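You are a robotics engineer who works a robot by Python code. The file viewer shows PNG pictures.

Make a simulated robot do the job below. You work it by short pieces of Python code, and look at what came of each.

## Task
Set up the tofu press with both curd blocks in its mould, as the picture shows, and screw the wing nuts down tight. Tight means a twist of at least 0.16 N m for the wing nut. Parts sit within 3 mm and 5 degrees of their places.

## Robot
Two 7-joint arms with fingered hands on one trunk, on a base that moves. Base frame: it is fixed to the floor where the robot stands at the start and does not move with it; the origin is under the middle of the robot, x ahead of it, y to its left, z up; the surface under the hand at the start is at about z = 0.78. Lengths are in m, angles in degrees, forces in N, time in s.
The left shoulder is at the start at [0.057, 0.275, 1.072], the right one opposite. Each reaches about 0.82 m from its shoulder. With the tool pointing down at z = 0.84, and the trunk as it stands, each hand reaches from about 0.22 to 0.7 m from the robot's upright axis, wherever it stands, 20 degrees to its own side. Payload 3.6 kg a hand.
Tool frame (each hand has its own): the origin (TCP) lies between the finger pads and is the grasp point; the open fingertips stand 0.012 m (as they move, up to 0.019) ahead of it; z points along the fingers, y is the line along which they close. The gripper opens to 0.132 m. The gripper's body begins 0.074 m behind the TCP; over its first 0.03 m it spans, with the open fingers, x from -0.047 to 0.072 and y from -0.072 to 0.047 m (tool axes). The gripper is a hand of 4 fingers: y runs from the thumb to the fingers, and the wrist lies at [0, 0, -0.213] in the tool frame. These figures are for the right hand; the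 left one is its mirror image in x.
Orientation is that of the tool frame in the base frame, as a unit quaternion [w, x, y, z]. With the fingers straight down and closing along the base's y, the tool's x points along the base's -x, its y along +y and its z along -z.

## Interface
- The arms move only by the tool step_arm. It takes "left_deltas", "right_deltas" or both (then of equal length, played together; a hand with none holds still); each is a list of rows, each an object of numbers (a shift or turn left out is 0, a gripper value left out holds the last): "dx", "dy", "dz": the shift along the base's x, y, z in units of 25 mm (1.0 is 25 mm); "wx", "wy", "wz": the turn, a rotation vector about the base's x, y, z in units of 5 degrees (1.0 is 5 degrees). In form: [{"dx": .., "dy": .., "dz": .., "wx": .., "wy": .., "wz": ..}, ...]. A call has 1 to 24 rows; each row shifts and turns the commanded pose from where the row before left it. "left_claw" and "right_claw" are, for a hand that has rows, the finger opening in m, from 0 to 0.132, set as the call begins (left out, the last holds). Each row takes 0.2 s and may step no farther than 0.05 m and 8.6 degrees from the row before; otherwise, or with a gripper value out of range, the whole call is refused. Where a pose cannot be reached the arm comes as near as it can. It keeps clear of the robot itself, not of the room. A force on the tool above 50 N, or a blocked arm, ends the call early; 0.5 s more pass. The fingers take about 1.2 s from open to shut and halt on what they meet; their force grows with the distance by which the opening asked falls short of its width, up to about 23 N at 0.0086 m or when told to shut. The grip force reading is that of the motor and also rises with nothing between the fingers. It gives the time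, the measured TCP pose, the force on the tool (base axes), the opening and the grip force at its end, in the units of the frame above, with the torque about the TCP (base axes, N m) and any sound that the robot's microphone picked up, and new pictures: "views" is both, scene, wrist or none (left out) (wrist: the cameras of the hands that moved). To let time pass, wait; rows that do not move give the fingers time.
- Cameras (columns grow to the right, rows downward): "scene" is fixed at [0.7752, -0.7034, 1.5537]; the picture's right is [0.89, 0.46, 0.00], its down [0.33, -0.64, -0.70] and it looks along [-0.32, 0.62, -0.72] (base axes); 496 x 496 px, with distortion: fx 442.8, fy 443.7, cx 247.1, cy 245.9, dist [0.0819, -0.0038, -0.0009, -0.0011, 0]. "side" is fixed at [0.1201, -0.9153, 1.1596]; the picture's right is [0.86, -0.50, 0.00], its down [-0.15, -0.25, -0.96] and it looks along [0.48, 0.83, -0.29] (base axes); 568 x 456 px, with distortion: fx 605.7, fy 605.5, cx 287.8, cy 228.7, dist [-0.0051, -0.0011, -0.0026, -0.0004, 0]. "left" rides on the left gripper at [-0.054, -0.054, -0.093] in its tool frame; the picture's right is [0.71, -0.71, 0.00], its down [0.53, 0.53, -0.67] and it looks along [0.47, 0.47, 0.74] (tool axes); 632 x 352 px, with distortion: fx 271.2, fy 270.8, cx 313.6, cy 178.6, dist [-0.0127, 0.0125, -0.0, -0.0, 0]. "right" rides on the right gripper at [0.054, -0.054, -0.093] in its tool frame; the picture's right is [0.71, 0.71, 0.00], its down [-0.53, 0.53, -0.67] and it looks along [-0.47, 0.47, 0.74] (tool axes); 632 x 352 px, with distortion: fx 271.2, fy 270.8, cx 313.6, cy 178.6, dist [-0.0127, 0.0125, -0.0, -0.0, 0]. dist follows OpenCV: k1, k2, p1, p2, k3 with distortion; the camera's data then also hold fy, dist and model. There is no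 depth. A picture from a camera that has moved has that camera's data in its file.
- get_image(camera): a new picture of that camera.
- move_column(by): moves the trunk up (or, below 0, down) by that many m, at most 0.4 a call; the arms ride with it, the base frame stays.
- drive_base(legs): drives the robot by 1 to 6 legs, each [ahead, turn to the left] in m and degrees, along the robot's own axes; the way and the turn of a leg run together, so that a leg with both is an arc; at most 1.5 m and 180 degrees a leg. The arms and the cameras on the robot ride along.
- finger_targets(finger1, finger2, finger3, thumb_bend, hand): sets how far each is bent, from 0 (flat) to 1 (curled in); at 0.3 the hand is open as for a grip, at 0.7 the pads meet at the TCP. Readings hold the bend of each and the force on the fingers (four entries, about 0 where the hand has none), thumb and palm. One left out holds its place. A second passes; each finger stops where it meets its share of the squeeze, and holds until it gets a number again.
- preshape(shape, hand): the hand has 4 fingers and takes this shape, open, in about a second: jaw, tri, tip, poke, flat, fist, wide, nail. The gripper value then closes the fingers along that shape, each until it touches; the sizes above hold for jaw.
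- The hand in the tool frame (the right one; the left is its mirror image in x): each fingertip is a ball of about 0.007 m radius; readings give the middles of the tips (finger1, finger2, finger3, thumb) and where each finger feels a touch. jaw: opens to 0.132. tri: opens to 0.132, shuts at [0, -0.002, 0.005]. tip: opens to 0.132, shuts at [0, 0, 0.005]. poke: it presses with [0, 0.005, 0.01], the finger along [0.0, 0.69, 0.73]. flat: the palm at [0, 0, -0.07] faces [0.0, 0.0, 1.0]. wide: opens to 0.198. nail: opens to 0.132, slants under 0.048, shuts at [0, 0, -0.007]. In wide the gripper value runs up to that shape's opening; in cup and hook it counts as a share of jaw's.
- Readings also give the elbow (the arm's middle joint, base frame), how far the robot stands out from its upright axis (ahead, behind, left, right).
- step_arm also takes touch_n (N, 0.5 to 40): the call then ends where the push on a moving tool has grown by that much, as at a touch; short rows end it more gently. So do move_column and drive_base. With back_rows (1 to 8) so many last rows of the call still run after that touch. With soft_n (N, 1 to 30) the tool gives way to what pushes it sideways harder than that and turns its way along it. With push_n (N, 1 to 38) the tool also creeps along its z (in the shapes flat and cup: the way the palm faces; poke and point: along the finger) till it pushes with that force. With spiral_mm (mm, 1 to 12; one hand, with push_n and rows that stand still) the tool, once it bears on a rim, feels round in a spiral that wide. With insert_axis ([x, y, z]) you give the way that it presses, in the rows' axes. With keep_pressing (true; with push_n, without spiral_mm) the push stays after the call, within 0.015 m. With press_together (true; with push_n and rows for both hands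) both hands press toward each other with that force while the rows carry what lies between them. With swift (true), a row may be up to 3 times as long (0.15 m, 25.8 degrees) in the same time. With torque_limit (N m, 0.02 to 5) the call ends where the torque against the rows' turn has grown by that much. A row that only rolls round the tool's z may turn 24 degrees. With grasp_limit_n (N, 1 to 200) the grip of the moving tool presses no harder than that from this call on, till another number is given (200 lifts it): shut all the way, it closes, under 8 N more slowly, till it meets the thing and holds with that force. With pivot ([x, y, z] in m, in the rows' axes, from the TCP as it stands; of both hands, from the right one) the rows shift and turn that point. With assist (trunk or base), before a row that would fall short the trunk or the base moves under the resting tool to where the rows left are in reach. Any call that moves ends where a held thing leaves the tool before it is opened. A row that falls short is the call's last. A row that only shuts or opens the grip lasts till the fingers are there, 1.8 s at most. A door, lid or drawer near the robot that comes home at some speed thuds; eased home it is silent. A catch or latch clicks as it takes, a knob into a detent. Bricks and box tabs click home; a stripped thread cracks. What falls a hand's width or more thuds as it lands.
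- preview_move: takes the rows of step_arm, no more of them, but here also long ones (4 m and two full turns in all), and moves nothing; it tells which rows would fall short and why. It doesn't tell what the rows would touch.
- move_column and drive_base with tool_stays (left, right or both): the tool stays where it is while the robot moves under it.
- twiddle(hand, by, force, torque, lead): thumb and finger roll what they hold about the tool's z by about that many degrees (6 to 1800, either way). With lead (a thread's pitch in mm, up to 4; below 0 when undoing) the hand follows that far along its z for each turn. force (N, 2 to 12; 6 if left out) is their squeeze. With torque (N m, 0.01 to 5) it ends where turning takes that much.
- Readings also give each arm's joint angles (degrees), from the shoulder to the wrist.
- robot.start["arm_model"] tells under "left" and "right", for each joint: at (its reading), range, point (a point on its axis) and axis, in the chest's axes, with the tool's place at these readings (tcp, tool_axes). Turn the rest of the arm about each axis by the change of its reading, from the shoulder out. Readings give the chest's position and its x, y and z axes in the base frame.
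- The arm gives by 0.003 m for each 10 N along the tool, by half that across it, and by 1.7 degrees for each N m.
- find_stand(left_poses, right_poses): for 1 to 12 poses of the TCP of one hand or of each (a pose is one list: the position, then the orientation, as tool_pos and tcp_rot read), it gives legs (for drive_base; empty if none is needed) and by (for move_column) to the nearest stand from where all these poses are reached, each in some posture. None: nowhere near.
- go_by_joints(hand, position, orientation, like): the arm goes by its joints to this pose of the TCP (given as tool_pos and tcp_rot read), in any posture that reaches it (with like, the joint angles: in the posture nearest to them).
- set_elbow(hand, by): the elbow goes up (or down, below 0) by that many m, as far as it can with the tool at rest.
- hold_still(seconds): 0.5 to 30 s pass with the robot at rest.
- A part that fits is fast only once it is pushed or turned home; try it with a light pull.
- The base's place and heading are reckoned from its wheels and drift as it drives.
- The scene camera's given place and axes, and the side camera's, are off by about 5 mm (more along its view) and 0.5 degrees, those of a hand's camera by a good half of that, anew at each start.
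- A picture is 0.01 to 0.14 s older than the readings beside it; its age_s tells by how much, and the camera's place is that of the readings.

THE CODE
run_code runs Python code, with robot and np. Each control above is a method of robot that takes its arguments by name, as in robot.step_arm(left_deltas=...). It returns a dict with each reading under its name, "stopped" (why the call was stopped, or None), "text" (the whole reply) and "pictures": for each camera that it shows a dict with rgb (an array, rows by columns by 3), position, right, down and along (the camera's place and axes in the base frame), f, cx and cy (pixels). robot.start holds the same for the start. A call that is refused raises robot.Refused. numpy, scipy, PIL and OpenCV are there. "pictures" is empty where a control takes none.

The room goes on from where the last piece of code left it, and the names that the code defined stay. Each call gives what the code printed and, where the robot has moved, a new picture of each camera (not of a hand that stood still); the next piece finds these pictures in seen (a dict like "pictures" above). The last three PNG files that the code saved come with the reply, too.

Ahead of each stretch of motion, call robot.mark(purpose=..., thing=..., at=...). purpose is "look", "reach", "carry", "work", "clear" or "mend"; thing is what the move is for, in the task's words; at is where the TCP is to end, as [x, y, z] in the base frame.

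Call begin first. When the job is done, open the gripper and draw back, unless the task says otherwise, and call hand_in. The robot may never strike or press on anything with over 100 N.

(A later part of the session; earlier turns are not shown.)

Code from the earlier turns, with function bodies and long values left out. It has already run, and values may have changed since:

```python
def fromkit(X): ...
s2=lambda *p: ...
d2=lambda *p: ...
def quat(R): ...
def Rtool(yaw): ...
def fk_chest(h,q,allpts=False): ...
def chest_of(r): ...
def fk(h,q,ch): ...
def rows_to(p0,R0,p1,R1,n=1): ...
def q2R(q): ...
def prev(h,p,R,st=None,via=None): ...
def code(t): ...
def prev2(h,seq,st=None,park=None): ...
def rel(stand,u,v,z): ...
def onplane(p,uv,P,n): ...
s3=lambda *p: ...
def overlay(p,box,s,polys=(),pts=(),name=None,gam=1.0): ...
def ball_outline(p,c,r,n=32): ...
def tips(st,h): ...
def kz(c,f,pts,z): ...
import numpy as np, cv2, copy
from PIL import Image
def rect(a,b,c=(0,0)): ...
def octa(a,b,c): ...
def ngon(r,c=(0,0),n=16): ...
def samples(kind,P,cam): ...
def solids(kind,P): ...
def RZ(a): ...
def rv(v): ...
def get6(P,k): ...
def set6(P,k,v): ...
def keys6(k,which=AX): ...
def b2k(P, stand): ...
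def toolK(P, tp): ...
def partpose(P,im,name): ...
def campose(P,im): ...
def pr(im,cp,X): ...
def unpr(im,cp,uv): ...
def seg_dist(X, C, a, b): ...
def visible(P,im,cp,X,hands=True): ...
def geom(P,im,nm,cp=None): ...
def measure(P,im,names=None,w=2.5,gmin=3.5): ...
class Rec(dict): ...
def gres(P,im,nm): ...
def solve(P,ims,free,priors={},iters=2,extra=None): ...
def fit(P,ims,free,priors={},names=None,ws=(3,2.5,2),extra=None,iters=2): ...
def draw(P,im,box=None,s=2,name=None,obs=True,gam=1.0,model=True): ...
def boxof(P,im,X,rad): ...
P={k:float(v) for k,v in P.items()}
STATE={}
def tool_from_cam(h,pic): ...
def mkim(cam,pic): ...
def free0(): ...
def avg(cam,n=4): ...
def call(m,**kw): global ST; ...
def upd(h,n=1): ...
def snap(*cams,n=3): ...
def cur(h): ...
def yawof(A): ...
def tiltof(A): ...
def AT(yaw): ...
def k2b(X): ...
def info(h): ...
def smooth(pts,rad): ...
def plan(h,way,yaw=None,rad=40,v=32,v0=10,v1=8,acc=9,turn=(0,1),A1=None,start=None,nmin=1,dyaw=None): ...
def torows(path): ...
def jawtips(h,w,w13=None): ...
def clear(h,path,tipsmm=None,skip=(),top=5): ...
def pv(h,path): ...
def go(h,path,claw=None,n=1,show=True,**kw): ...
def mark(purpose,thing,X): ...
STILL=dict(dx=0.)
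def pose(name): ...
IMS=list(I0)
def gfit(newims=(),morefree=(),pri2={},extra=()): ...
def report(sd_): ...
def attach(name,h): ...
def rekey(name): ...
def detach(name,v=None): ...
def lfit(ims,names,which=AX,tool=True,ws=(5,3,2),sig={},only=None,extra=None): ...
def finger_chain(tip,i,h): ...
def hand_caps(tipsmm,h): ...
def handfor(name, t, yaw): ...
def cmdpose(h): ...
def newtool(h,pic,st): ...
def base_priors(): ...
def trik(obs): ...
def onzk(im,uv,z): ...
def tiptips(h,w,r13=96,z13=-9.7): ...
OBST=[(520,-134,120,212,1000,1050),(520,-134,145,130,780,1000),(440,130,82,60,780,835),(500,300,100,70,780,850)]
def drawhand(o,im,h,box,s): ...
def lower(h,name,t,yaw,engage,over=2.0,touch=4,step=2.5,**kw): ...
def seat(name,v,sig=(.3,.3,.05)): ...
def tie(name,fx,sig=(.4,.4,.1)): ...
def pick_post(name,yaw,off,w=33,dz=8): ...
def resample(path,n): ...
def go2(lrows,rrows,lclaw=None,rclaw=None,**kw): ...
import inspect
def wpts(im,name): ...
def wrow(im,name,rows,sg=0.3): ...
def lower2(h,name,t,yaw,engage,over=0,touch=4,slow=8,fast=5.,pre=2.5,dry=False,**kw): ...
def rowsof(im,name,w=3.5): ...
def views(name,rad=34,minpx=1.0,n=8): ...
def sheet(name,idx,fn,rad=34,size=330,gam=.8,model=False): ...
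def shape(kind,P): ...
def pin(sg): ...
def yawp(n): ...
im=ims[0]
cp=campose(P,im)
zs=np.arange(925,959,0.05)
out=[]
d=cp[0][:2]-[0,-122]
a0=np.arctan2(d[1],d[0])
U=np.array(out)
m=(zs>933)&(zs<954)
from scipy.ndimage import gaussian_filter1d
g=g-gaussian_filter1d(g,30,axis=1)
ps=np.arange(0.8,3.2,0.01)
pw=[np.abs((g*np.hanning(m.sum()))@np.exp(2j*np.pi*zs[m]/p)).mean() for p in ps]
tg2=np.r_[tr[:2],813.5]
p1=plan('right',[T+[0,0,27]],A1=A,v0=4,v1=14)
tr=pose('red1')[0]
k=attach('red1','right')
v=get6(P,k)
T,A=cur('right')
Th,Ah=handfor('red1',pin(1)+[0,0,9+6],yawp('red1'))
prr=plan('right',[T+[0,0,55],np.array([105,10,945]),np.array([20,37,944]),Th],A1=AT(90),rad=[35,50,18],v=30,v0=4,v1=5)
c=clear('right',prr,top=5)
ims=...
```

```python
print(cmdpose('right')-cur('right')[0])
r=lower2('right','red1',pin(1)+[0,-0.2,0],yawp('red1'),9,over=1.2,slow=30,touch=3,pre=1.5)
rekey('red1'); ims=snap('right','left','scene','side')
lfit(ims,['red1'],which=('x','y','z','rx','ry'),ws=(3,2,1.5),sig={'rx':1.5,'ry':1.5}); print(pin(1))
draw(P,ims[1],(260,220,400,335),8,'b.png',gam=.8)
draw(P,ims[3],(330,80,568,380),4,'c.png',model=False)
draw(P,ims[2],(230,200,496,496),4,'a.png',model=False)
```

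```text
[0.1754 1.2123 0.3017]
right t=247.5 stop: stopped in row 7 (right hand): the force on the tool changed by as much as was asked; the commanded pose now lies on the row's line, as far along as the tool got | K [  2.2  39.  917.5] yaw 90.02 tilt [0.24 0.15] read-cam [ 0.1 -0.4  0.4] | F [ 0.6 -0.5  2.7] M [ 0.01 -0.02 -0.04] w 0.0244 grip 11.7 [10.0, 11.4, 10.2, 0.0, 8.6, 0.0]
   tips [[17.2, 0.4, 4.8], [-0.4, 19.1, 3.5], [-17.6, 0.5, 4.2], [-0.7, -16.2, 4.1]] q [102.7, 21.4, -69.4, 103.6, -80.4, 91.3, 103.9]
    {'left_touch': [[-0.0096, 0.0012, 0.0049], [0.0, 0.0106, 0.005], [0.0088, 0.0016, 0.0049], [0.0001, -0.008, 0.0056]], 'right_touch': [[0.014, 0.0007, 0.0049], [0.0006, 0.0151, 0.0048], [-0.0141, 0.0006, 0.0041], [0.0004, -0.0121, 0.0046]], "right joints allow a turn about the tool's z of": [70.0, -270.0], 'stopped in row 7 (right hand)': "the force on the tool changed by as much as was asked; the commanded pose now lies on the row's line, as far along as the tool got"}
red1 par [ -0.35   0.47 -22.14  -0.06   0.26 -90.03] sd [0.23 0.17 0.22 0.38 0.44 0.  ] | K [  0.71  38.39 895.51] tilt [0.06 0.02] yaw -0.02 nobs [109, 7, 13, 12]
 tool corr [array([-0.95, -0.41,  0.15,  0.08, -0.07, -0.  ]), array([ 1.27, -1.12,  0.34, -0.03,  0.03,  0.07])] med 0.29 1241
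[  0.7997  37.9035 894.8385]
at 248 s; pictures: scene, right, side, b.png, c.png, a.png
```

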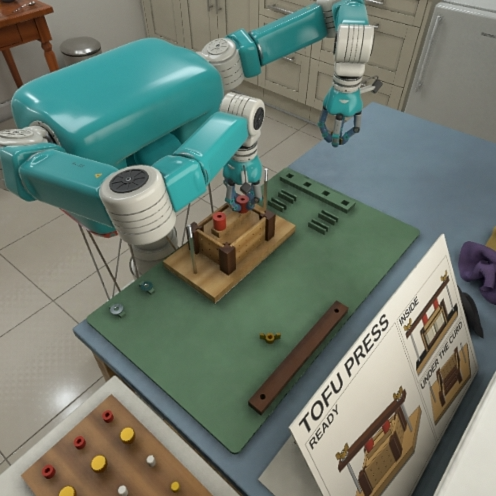

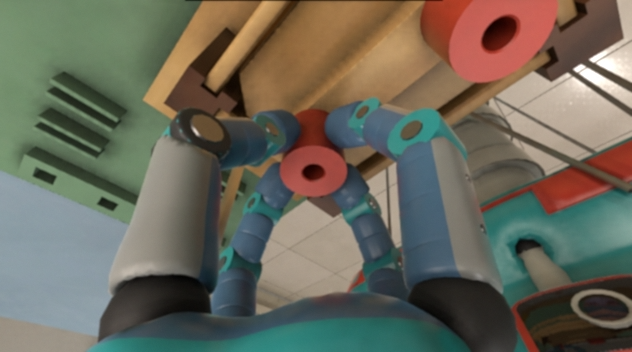

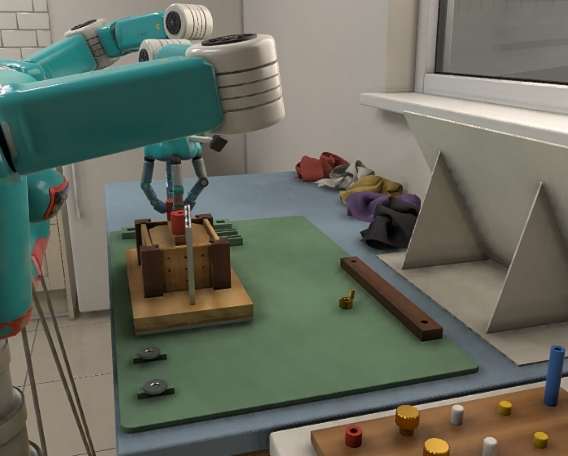

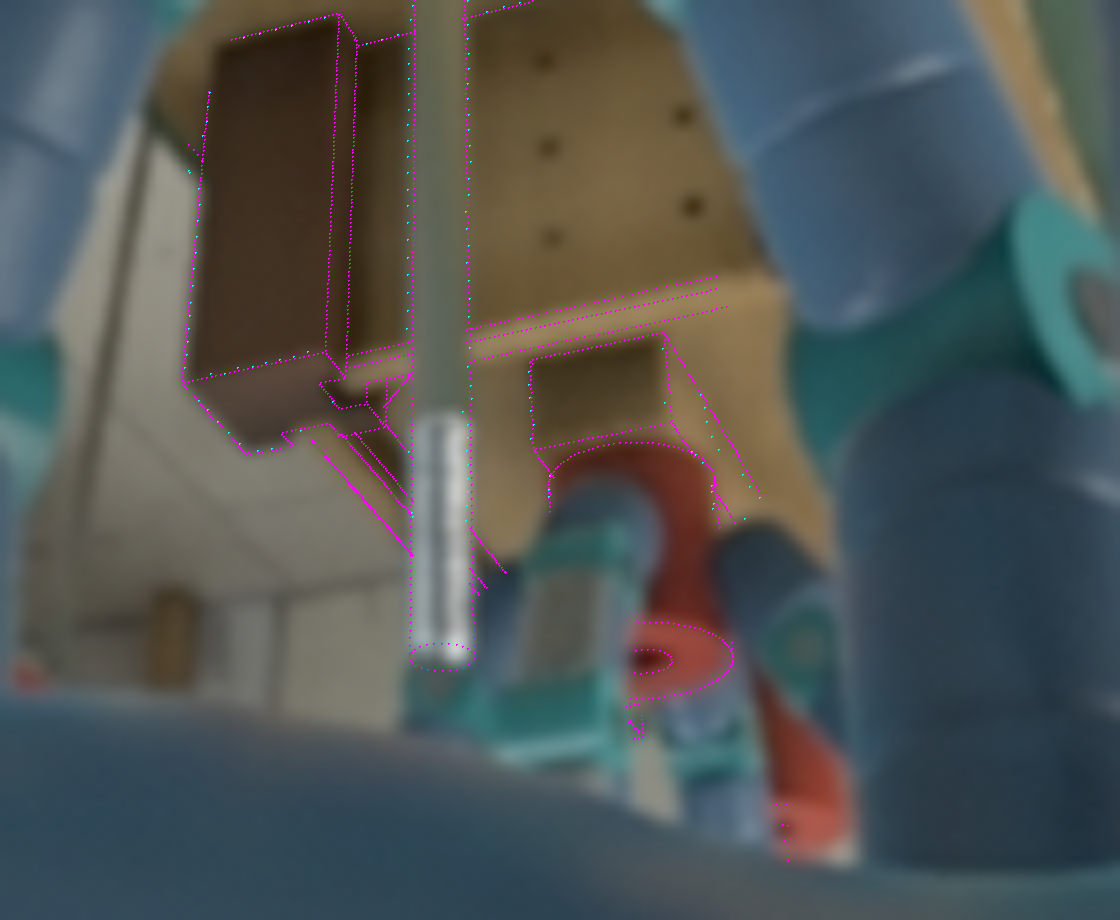

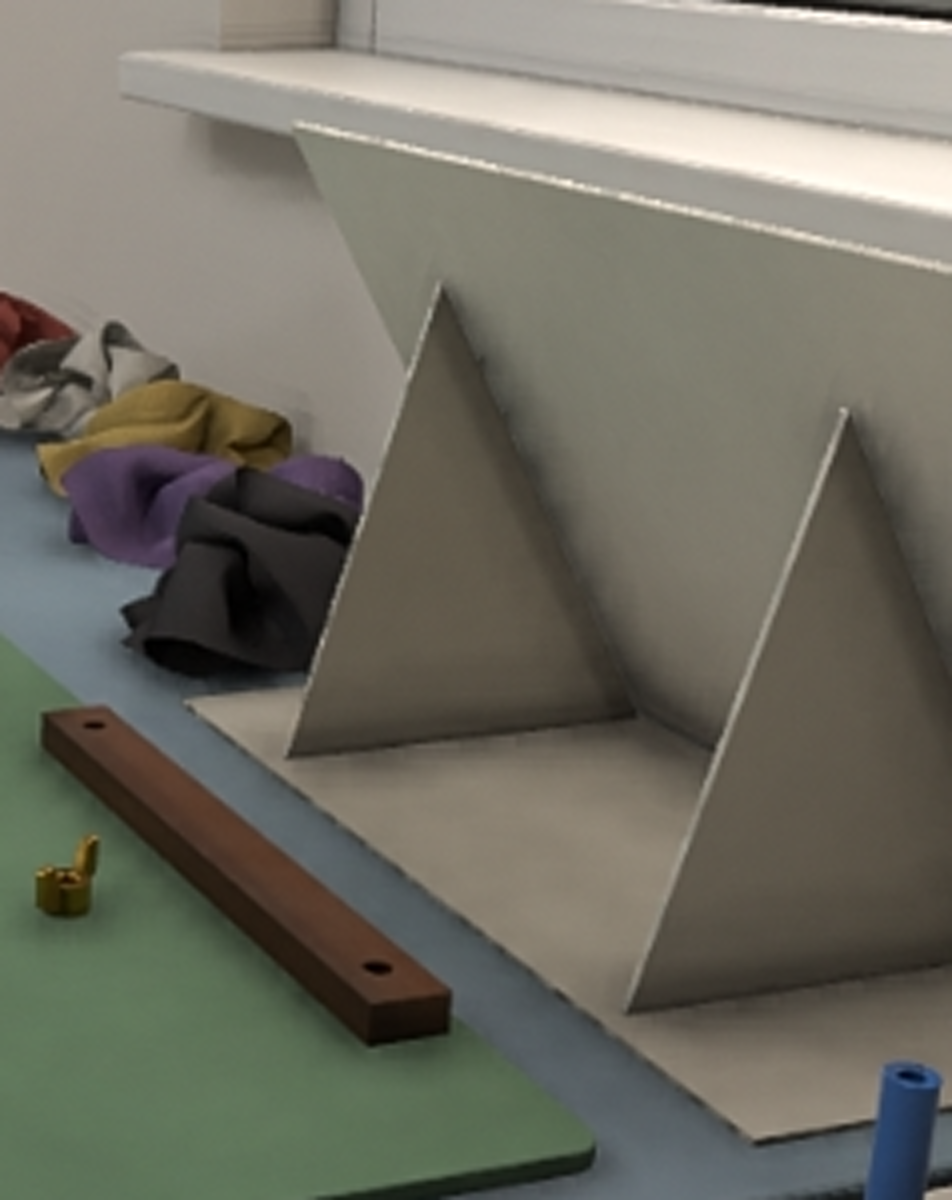

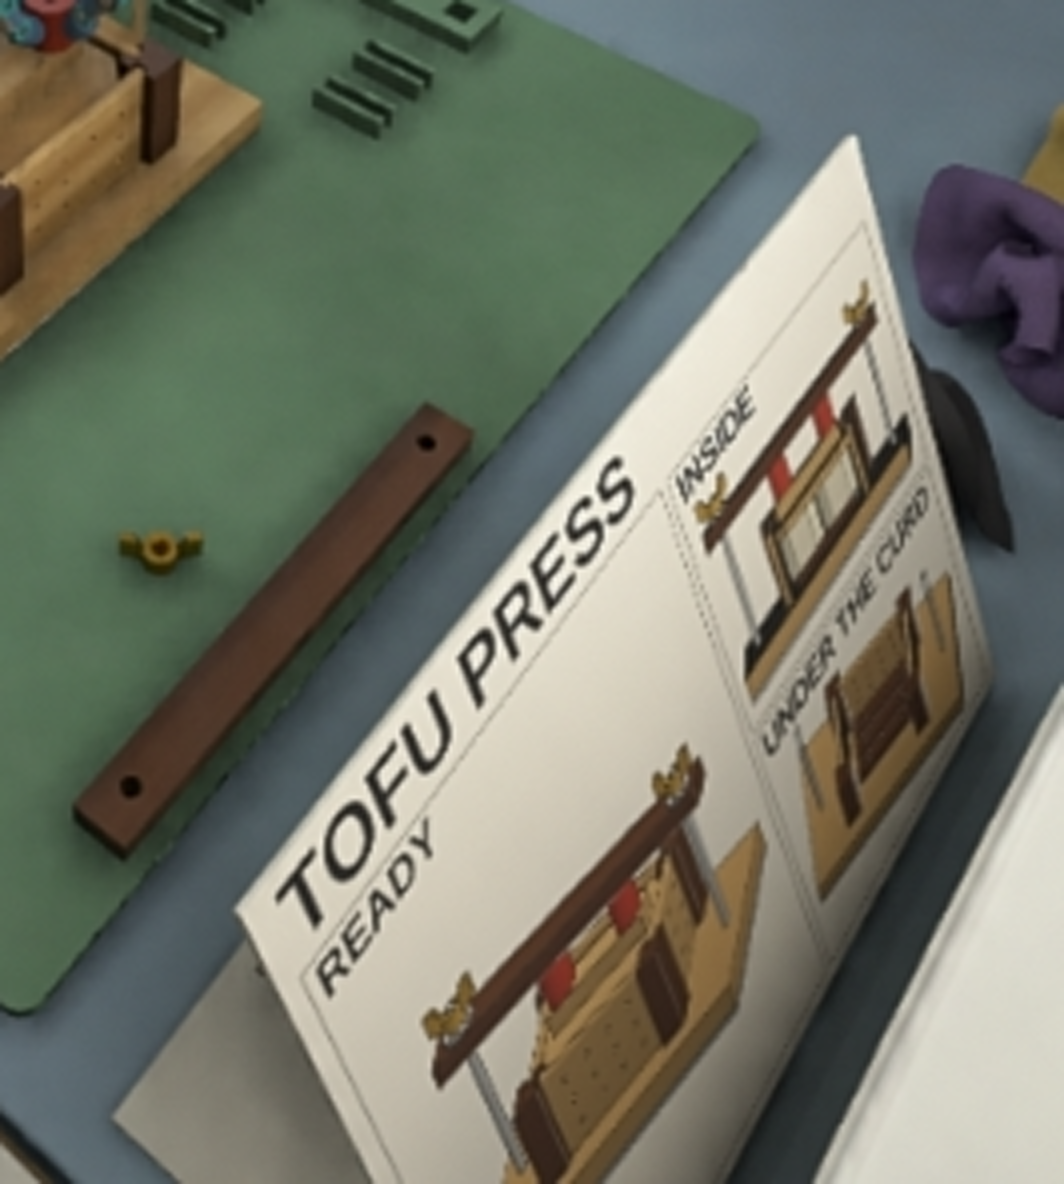

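```python
sdim=ims[3]; scim=ims[2]
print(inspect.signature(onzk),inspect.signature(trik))
def hit(im,uv,ax,val):
    cp=campose(P,im); d=unpr(im,cp,[uv])[0]; return cp[0]+d*(val-cp[0][ax])/d[ax]
f1=hit(sdim,(402.2,269),2,785.5); f2=hit(sdim,(486.6,332.8),2,785.5); b1=hit(sdim,(488.8,258.5),2,785.5)
print(f1,f2,b1,hit(sdim,(440,150.5),1,f1[1]),hit(sdim,(540.6,181.8),1,f2[1]))
cp1=campose(P,sdim); cp2=campose(P,scim); d1=unpr(sdim,cp1,[(403.2,110.2)])[0]; d2=unpr(scim,cp2,[(442.7,233.2)])[0]
s_=np.linalg.lstsq(np.c_[d1,-d2],cp2[0]-cp1[0],rcond=None)[0]; top=cp1[0]+d1*s_[0]; print('card top corner',top,cp2[0]+d2*s_[1],hit(scim,(288.7,427.5),2,top[2]))
```

```text
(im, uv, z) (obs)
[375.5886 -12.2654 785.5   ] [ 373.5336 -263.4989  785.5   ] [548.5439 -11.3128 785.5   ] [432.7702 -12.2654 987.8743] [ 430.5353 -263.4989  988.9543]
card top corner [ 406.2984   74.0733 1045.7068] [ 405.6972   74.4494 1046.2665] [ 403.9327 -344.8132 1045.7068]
at 248 s; pictures: none, as the robot has not moved
```

```python
OBST[:]=[o for o in OBST if o[0]!=520]
for z in range(790,1050,16):
    u=548.5+(405-548.5)*(z+16-785.5)/260; OBST.append((u+40,-135,42,212,z,z+16))
for v in (-12,-263.5):
    for z in range(786,990,34): u=374+(z-785.5)*57/203; OBST.append((u+40,v,42,3,z,z+34))
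T,A=cur('right'); seat('red1',[0.7,38.2,895.4,0,0,0])
tb=pose('bar')[0]; tg=np.r_[tb[:2],802.4]; print(get6(P,'bar0'))
p1=plan('right',[T+[0,0,27]],A1=A,v0=4,v1=14)
prr=plan('right',[np.array([10,35,952]),np.array([150,-40,925]),np.array([tb[0],tb[1],862]),tg+[0,0,3]],A1=AT(135+P['bar0.rz']),rad=[10,70,32],v=34,v0=12,v1=3,start=p1[-1],turn=(0.03,0.8))
clear('right',p1,jawtips('right',42),top=3);clear('right',prr,jawtips('right',64),top=6); pv('right',p1+prr[1:])
```

```text
[ 289.3783 -120.6509  789.4012    0.        0.        0.0089]
  rows 3 clearance: [(6.0, 'red1', 'f2', 'row 0.0'), (12.2, 'red2', 'f1', 'row 0.0'), (12.3, 'foll1', 'f1', 'row 0.0')]
  rows 15 clearance: [(5.2, 'bar', 'f2', 'row 14.8'), (5.6, 'mat'), (12.9, 'red1', 'f2', 'row 2.2'), (19.6, 'plate8', 'f3', 'row 0.0'), (20.9, 'red2', 'f1', 'row 0.0'), (23.5, 'nut2', 'f2', 'row 15.0')]
  preview: every row is in reach
at 248 s; pictures: scene, side
```

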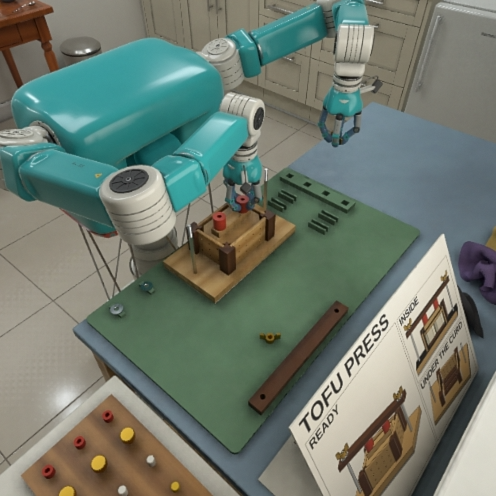

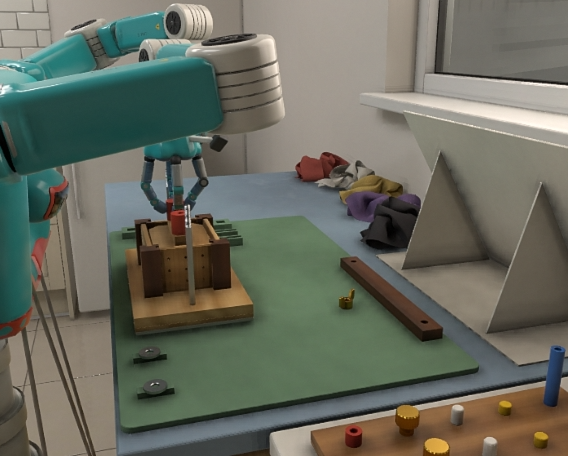

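```python
mark('clear','red buffer',p1[-1][0])
r=go('right',[STILL,STILL]+torows(p1),claw=42,show=False)
ims=snap('right','left'); lfit(ims,['red1'],which=('x','y','z'),ws=(2.5,2,1.5))
prr=plan('right',[np.array([10,35,952]),np.array([150,-40,925]),np.array([tb[0],tb[1],862]),tg+[0,0,3]],A1=AT(135+P['bar0.rz']),rad=[10,70,32],v=34,v0=12,v1=3,turn=(0.03,0.8))
mark('reach','bar',tg)
r=go('right',prr,claw=64)
ims=snap('right','scene','side'); lfit(ims,['bar'],which=('x','y','rz'),ws=(2.5,2,1.5)); print(cur('right')[0]-pose('bar')[0],cmdpose('right')-cur('right')[0])
draw(P,ims[0],None,2,'a.png',gam=.8)
```

```text
red1 par [  0.83  38.5  895.59   0.     0.     0.  ] sd [0.15 0.16 0.37 0.   0.   0.  ] | K [  0.83  38.5  895.59] tilt [-0.  0.] yaw 0.00 nobs [137, 8]
 tool corr [array([ 0.26, -0.53, -0.45,  0.06, -0.05,  0.02]), array([ 1.2 , -1.11,  0.38, -0.03,  0.02,  0.07])] med 0.24 1274
right t=253.3 stop: None | K [ 288.9 -119.3  805.1] yaw 135.02 tilt [ 0.08 -0.18] read-cam [-0.2  0.2 -0. ] | F [-0.6 -0.   0.2] M [-0.01  0.01  0.02] w 0.0641 grip 0.1 [0.0, 0.0, 0.0, 0.0, 0.0, 0.0]
   tips [[37.7, 0.1, 5.4], [-0.6, 37.9, 5.1], [-38.8, 0.3, 4.8], [0.1, -38.0, 5.2]] q [88.8, 22.9, -74.3, 44.9, -91.4, 85.6, -5.6]
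    {'left_touch': [[-0.0089, 0.0017, 0.0054], [-0.0003, 0.0113, 0.0044], [0.0098, 0.0025, 0.0038], [-0.0003, -0.0069, 0.0051]], "right joints allow a turn about the tool's z of": [170.0, -160.0]}
bar par [ 289.5  -120.48  789.4     0.      0.      0.01] sd [0.09 0.12 0.   0.   0.   0.04] | K [ 289.5  -120.48  789.4 ] tilt [-0.  0.] yaw 0.01 nobs [284, 56, 157]
 tool corr [array([ 0.17, -1.13,  0.31, -0.06, -0.04, -0.02])] med 0.11 616
[-0.4804  0.0825 16.0205] [ 0.251  -0.0104  0.7045]
at 253 s; pictures: scene, right, side, a.png
```

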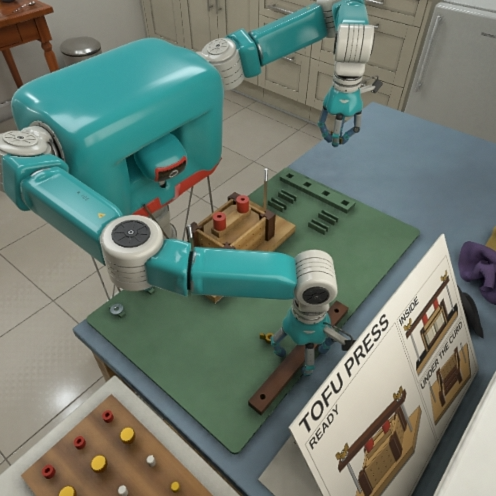

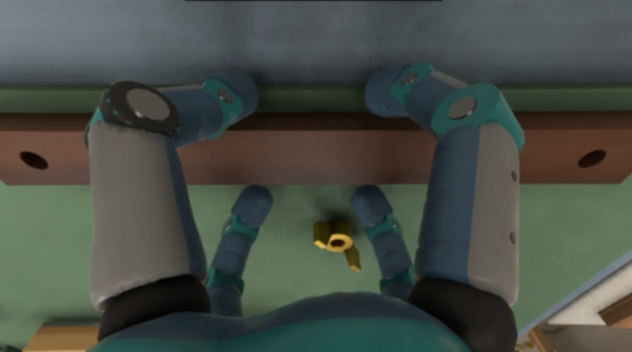

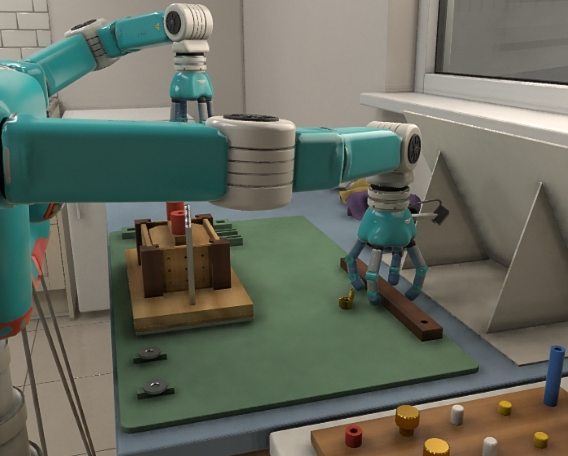

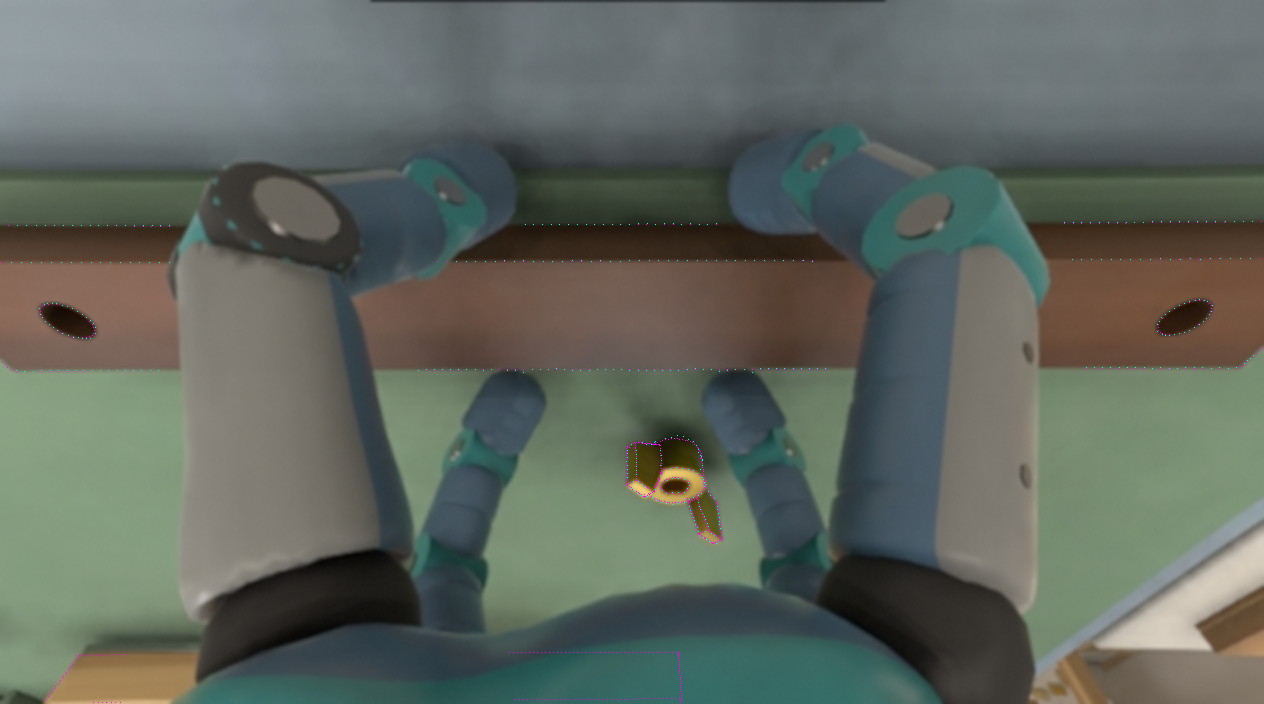

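```python
T,A=cur('right'); tb=pose('bar')[0]
r=go('right',[(T,A),(np.r_[tb[:2],802.2],AT(135))],show=False)
r=go('right',[STILL],claw=0,grasp_limit_n=16)
k=attach('bar','right'); v=get6(P,k); v[2]+=0.8; set6(P,k,v)
ims=snap('right'); lfit(ims,['bar'],ws=(3,2,1.5))
T,A=cur('right')
Th,Ah=handfor('bar',np.array([0,0,967.]),0); print(Th,yawof(Ah),tiltof(Ah))
prr=plan('right',[T+[-3,0,45],np.array([170,-55,965]),np.array([45,-3,990]),Th],A1=Ah,rad=[28,70,40],v=32,v0=4,v1=5); c=clear('right',prr,top=6); pv('right',prr)
```

```text
right t=255.9 stop: None | K [ 289.  -120.2  803.2] yaw 134.99 tilt [-0.3   0.27] read-cam [-0.3 -0.1  0.6] | F [ 1.   0.1 -0.5] M [0.01 0.   0.  ] w 0.0441 grip 16.1 [14.8, 14.2, 14.3, 0.0, 13.9, 0.1]
   tips [[25.8, -0.2, 4.0], [-0.2, 27.2, 4.2], [-26.5, -0.6, 4.2], [-0.3, -26.0, 4.1]] q [88.7, 22.3, -74.5, 43.6, -91.4, 85.9, -6.2]
    {'left_mean force': [-0.03, -0.09, -0.4], 'left_touch': [[-0.0083, 0.0014, 0.0052], [0.0005, 0.0114, 0.0049], [0.0087, 0.0012, 0.0041], [-0.0005, -0.0069, 0.0051]], 'right_mean force': [0.26, 0.1, -0.12], 'right_touch': [[0.0242, 0.0031, 0.006], [0.0032, 0.0237, 0.0042], [-0.0238, -0.0028, 0.0046], [-0.0014, -0.0242, 0.0041]], "right joints allow a turn about the tool's z of": [180.0, -160.0]}
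bar par [   0.54   -0.82  -12.63   -0.28   -0.45 -135.46] sd [0.3  0.32 0.08 0.24 0.3  0.11] | K [ 289.49 -120.16  789.86] tilt [0.21 0.38] yaw -0.45 nobs [259]
 tool corr [array([ 0.39, -0.81, -0.66,  0.  , -0.01,  0.02])] med 0.08 379
[ -0.217   -0.8555 979.6387] 135.46195988658422 [-0.5089 -0.1236]
  rows 16 clearance: [(-0.2, 'mat'), (11.6, 'plate4', 'bar', 'row 15.0'), (25.6, 'nut2', 'f2', 'row 0.0'), (42.0, 'red1', 'bar', 'row 16.0'), (42.1, 'red2', 'bar', 'row 16.0'), (52.4, 'obst', 'bar', 'row 0.0')]
  preview: every row is in reach
at 256 s; pictures: scene, right, side
```

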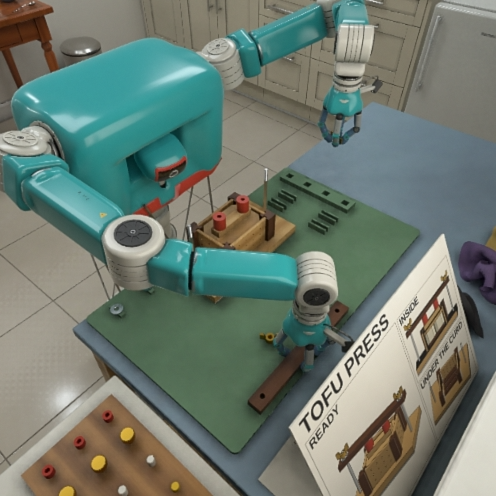

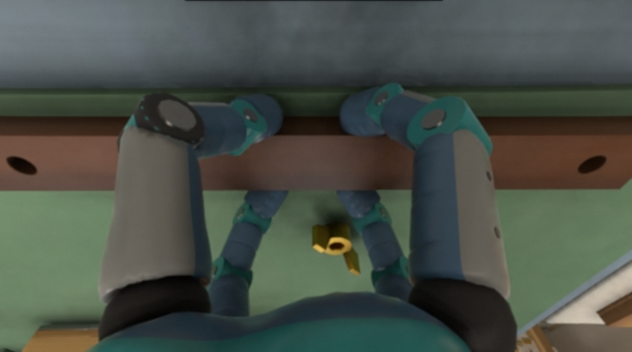

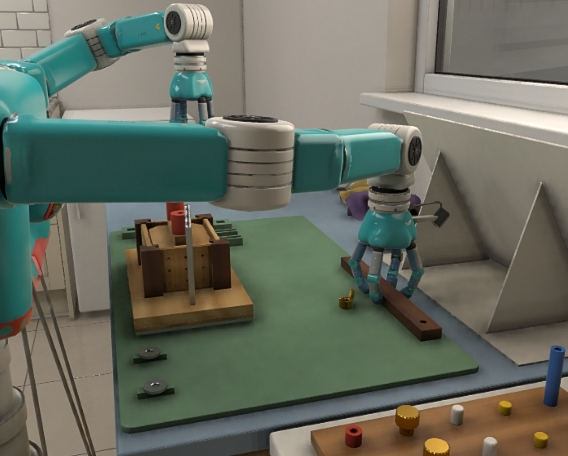

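```python
k=STATE['bar'][0]; v=get6(P,k); v[:2]=RZ(-135)[:2,:2]@[0.3,2.6]; set6(P,k,v)
lfit(ims,['bar'],ws=(3,2,1.5))
draw(P,ims[0],(0,100,632,210),2,'a.png',gam=.7)
for i in range(len(IMS)-1,160,-1):
    im=IMS[i]
    if im['cam']=='right' and abs(toolK(P,im['tool']['right'])[0][1]+38)<3: print(i,toolK(P,im['tool']['right'])[0])
```

```text
bar par [   0.54   -0.83  -12.63   -0.29   -0.43 -135.46] sd [0.3  0.32 0.08 0.24 0.3  0.11] | K [ 289.47 -120.15  789.86] tilt [0.21 0.36] yaw -0.45 nobs [259]
 tool corr [array([ 0.37, -0.81, -0.66,  0.  , -0.01,  0.02])] med 0.08 379
182 [ -0.274  -38.6331 944.6753]
179 [  0.197  -38.0891 918.3141]
175 [ -0.3153 -38.9687 930.3615]
at 256 s; pictures: a.png
```

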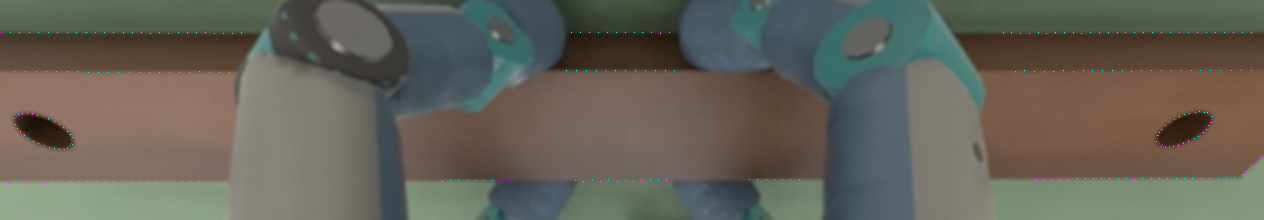

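```python
LIB6=r'''
_shape2=globals().get('_shape2',shape)
def shape(kind,P):
    L=_shape2(kind,P)
    if kind=='plate':
        for i in (-1,1): L+=[('o',0,i*P['st'],P['st_r2'],P['st_h']+P['st_c']),('x',ngon(P['st_r2'],(0,i*P['st'])),P['st_h']-1,P['st_h']+P['st_c'])]
    return L
'''
exec(LIB6); P.update(st_r2=2.9,st_c=1.8)
tiles=[]
for i in (175,179,182):
    im=IMS[i]; b=boxof(P,im,np.array([0,-122,955.]),14); print(b)
    if b[2]-b[0]>10 and b[3]-b[1]>10: draw(P,im,b,9,'abc'[len(tiles)]+'.png',obs=False); tiles.append(1)
```

```text
(509, 0, 632, 82)
(550, 0, 632, 101)
(479, 0, 584, 58)
at 256 s; pictures: a.png, b.png, c.png
```

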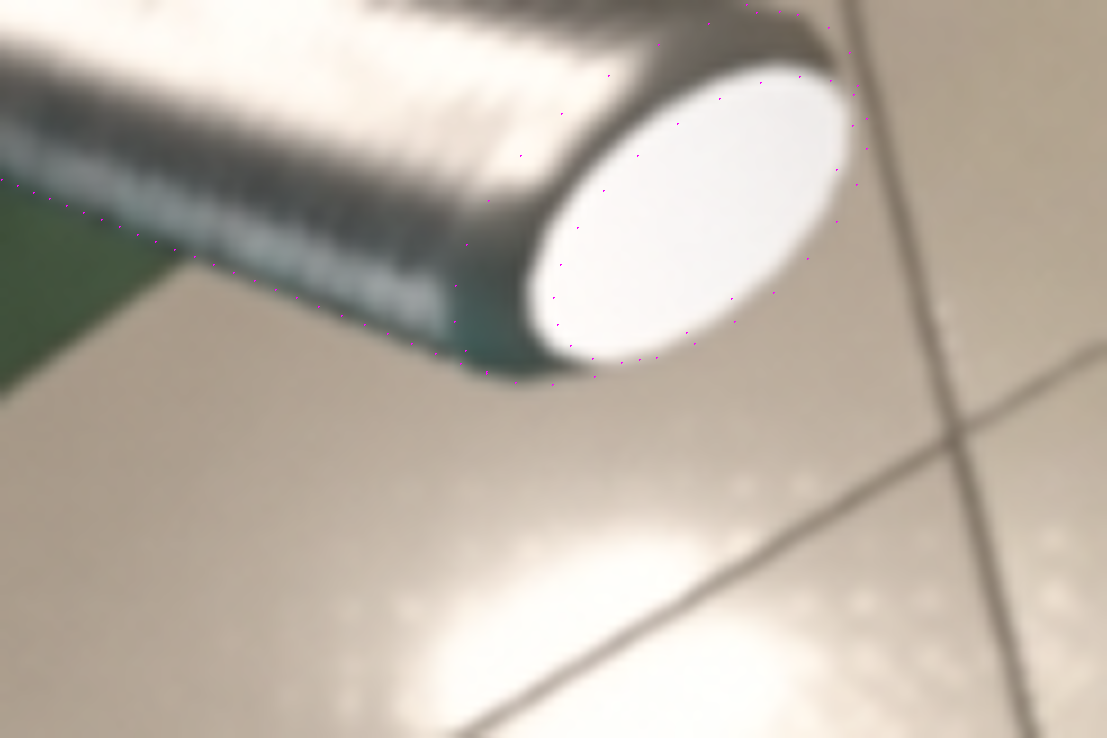

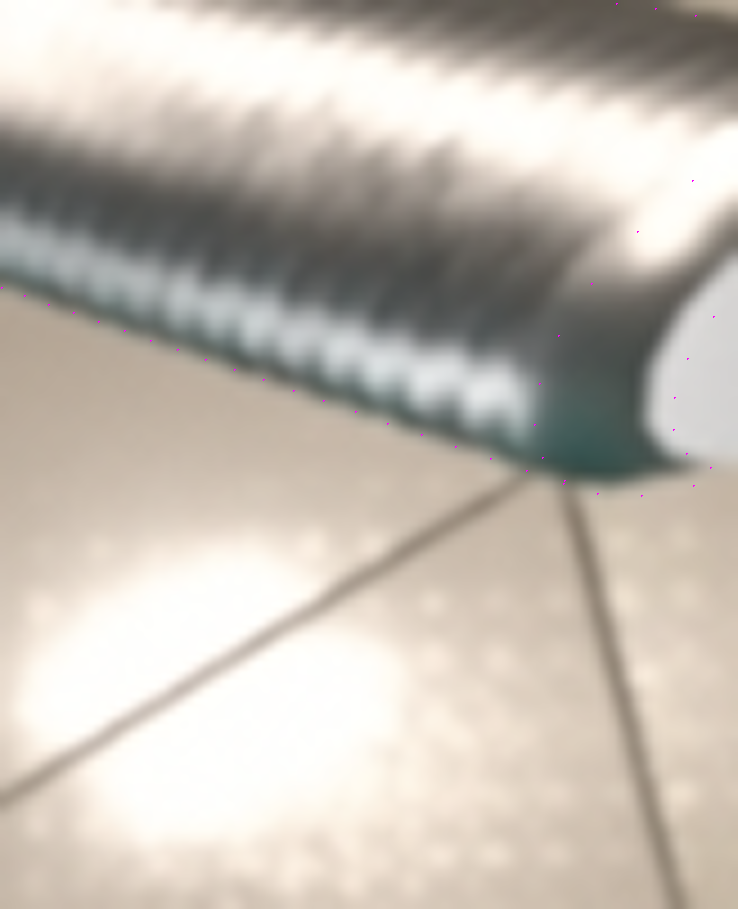

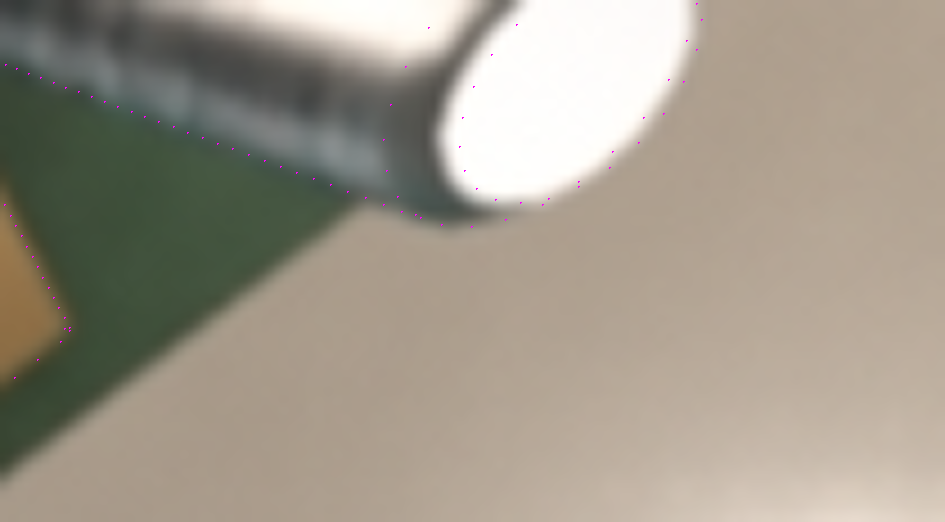

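```python
P.update(st_h=140.35,st_c=1.7,st_r2=3.0)
Th,Ah=handfor('bar',np.array([0,0,966.5]),0)
prr=plan('right',[T+[-3,0,45],np.array([170,-55,968]),np.array([45,-3,992]),Th],A1=Ah,rad=[28,70,40],v=32,v0=4,v1=5); c=clear('right',prr,top=4)
mark('carry','bar',np.array([0,0,938]))
r=go('right',prr)
rekey('bar'); ims=snap('right','left','scene','side')
lfit(ims,['bar'],ws=(3,2,1.5))
def barholes(name='bar'):
    t,R=pose(name); return [(t+R@np.array([0,s*P['st'],0])-[0,s*P['st'],0]).round(2) for s in (1,-1)]
print(barholes())
draw(P,ims[0],None,2,'a.png',gam=.8);draw(P,ims[1],(250,230,400,345),7,'b.png',gam=.8);draw(P,ims[3],boxof(P,ims[3],np.array([0,0,950.]),80),8,'c.png',gam=.7)
```

```text
rows 16 clearance: [(-0.2, 'mat'), (10.5, 'plate9', 'bar', 'row 14.8'), (25.5, 'nut2', 'f2', 'row 0.0'), (41.5, 'red1', 'bar', 'row 16.0')]
right t=259.6 stop: None | K [ -1.    0.4 979.1] yaw 135.27 tilt [-0.23  0.03] read-cam [ 0.8  0.7 -0.5] | F [ 0.1  0.2 -1. ] M [-0.02  0.01  0.02] w 0.0432 grip 15.7 [15.9, 15.4, 14.7, 0.1, 14.4, 0.0]
   tips [[25.8, 0.0, 5.4], [-0.2, 27.2, 4.2], [-26.5, -0.6, 4.2], [-0.3, -26.0, 4.1]] q [105.9, 28.9, -63.2, 107.5, -73.0, 97.0, 58.1]
    {'left_touch': [[-0.0086, 0.0021, 0.0053], [-0.0002, 0.0118, 0.0049], [0.0087, 0.0008, 0.0047], [-0.0005, -0.0063, 0.0048]], 'right_touch': [[0.0229, 0.0033, 0.0065], [0.0025, 0.0237, 0.0057], [-0.0235, -0.0031, 0.0055], [-0.0018, -0.0235, 0.0041]], "right joints allow a turn about the tool's z of": [170.0, -230.0]}
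bar par [   1.04   -1.06  -12.89    0.04   -1.03 -135.38] sd [0.12 0.1  0.07 0.21 0.22 0.04] | K [ -0.54   0.36 966.12] tilt [0.49 0.75] yaw -0.19 nobs [254, 0, 111, 74]
 tool corr [array([ 0.47, -1.47, -0.04,  0.01, -0.04, -0.07]), array([ 1.19, -0.86,  0.39, -0.05,  0.  ,  0.09])] med 0.24 1468
[array([ -0.13,   0.36, 967.15]), array([ -0.95,   0.37, 965.08])]
at 260 s; pictures: scene, right, side, a.png, b.png, c.png
```

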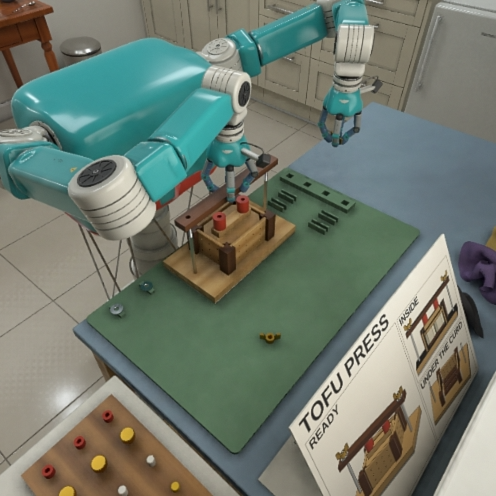

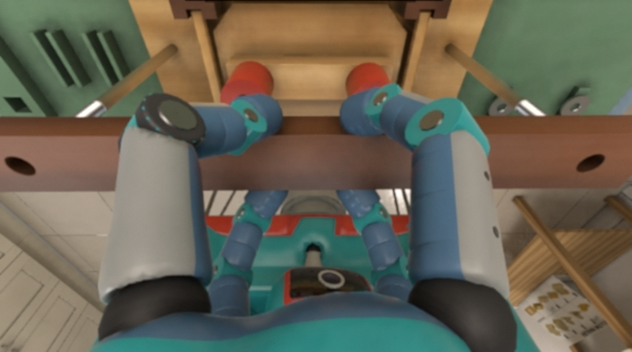

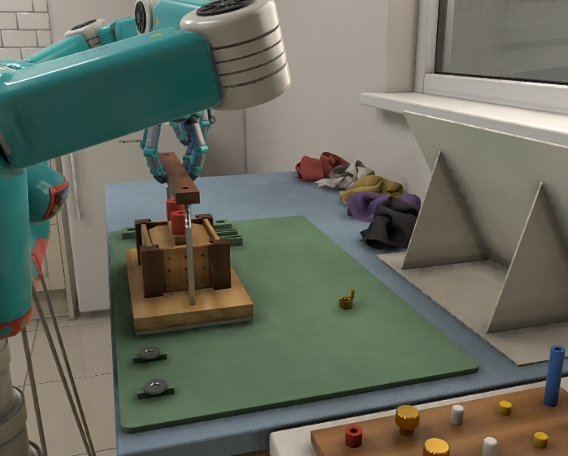

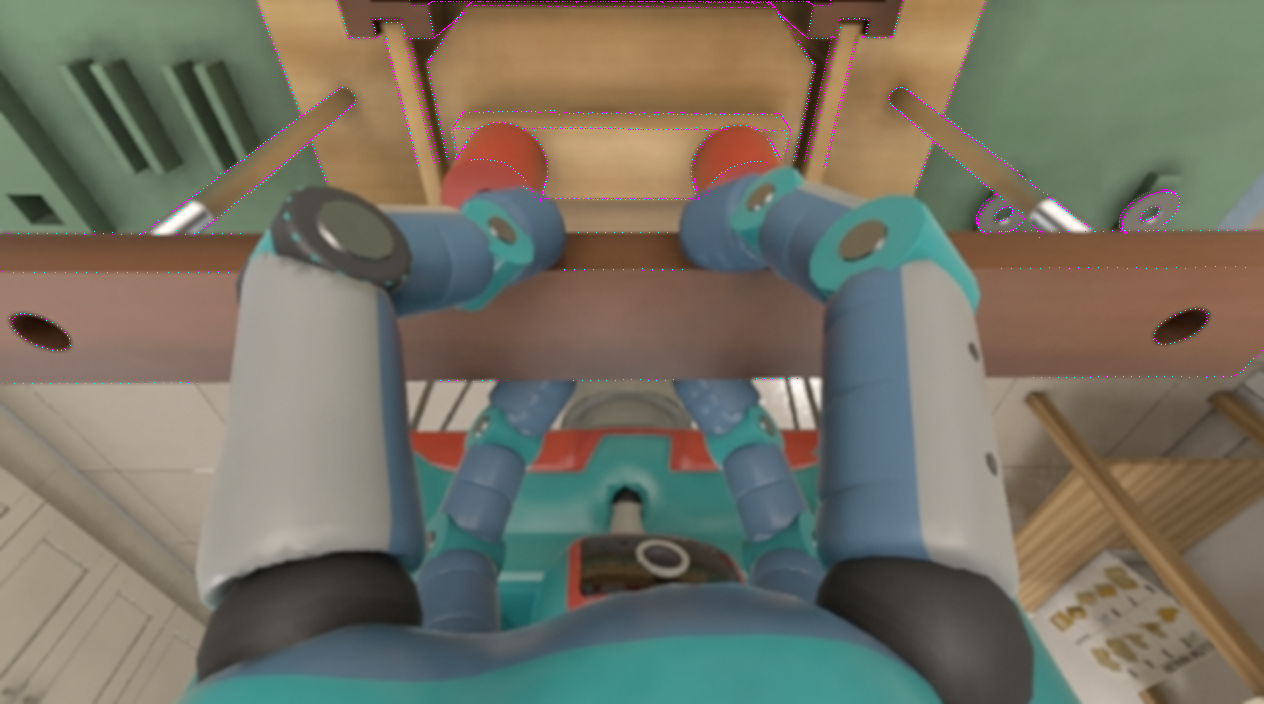

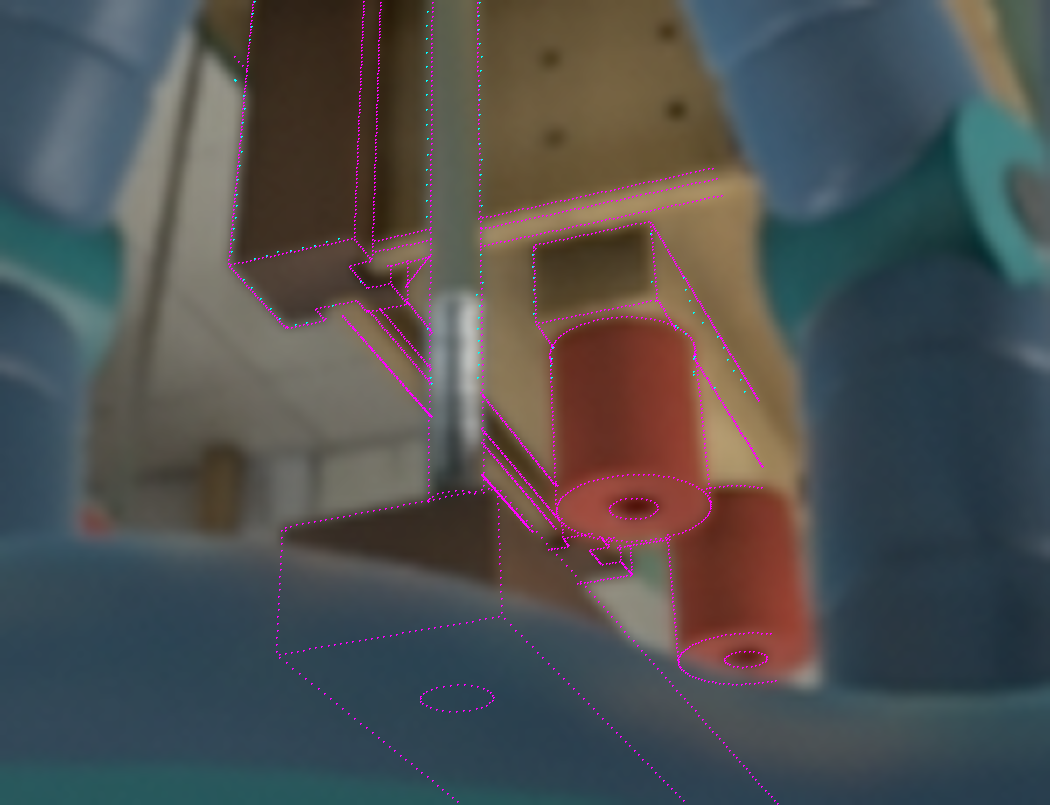

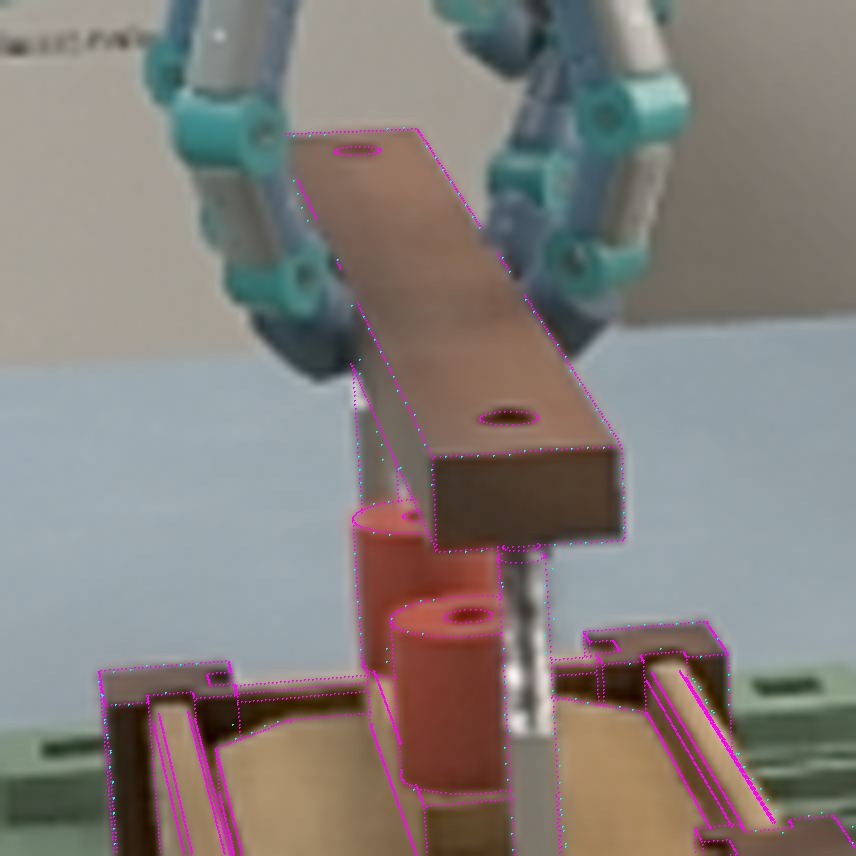

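```python
print(cmdpose('right')-cur('right')[0])
r=lower2('right','bar',[0,-0.1,924.9],0,34.2,over=1.2,slow=10,touch=4,pre=2.5)
rekey('bar'); ims=snap('right','left','scene','side')
lfit(ims,['bar'],ws=(3,2,1.5)); print(barholes())
draw(P,ims[0],None,2,'a.png',gam=.8);draw(P,ims[1],(250,230,400,345),7,'b.png',gam=.8);draw(P,ims[3],boxof(P,ims[3],np.array([0,0,930.]),80),8,'c.png',gam=.7)
```

```text
[0.3905 0.6397 0.7128]
right t=263.0 stop: stopped in row 13 (right hand): the force on the tool changed by as much as was asked; the commanded pose now lies on the row's line, as far along as the tool got | K [ -0.5  -0.2 937.9] yaw 135.53 tilt [-0.9  -0.85] read-cam [ 0.5 -0.4  0.6] | F [-0.5  0.9  1.7] M [ 0.03  0.03 -0.01] w 0.0432 grip 16.2 [16.4, 16.1, 15.4, 0.0, 14.7, 0.0]
   tips [[25.8, 0.0, 5.4], [-0.2, 27.2, 4.2], [-26.5, -0.6, 4.2], [-0.3, -26.0, 4.1]] q [102.6, 28.0, -67.0, 110.2, -78.1, 94.3, 59.1]
    {'left_touch': [[-0.0091, 0.0017, 0.0048], [0.0001, 0.0109, 0.0047], [0.0086, 0.0009, 0.0039], [0.0001, -0.007, 0.0047]], 'right_touch': [[0.0231, 0.003, 0.0062], [0.0027, 0.0243, 0.0053], [-0.0233, -0.0028, 0.0049], [-0.0025, -0.0235, 0.004]], "right joints allow a turn about the tool's z of": [180.0, -230.0], 'stopped in row 13 (right hand)': "the force on the tool changed by as much as was asked; the commanded pose now lies on the row's line, as far along as the tool got"}
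bar par [   1.12   -1.09  -12.86    0.15   -1.46 -135.37] sd [0.11 0.1  0.07 0.22 0.22 0.04] | K [  0.48  -0.66 925.13] tilt [0.03 0.23] yaw 0.14 nobs [228, 51, 106, 77]
 tool corr [array([ 0.82, -1.85,  0.07,  0.01, -0.06, -0.02]), array([ 1.18, -0.84,  0.5 , -0.04, -0.01,  0.09])] med 0.21 1365
[array([  0.19,  -0.66, 925.19]), array([  0.77,  -0.66, 925.07])]
at 263 s; pictures: scene, right, side, a.png, b.png, c.png
```

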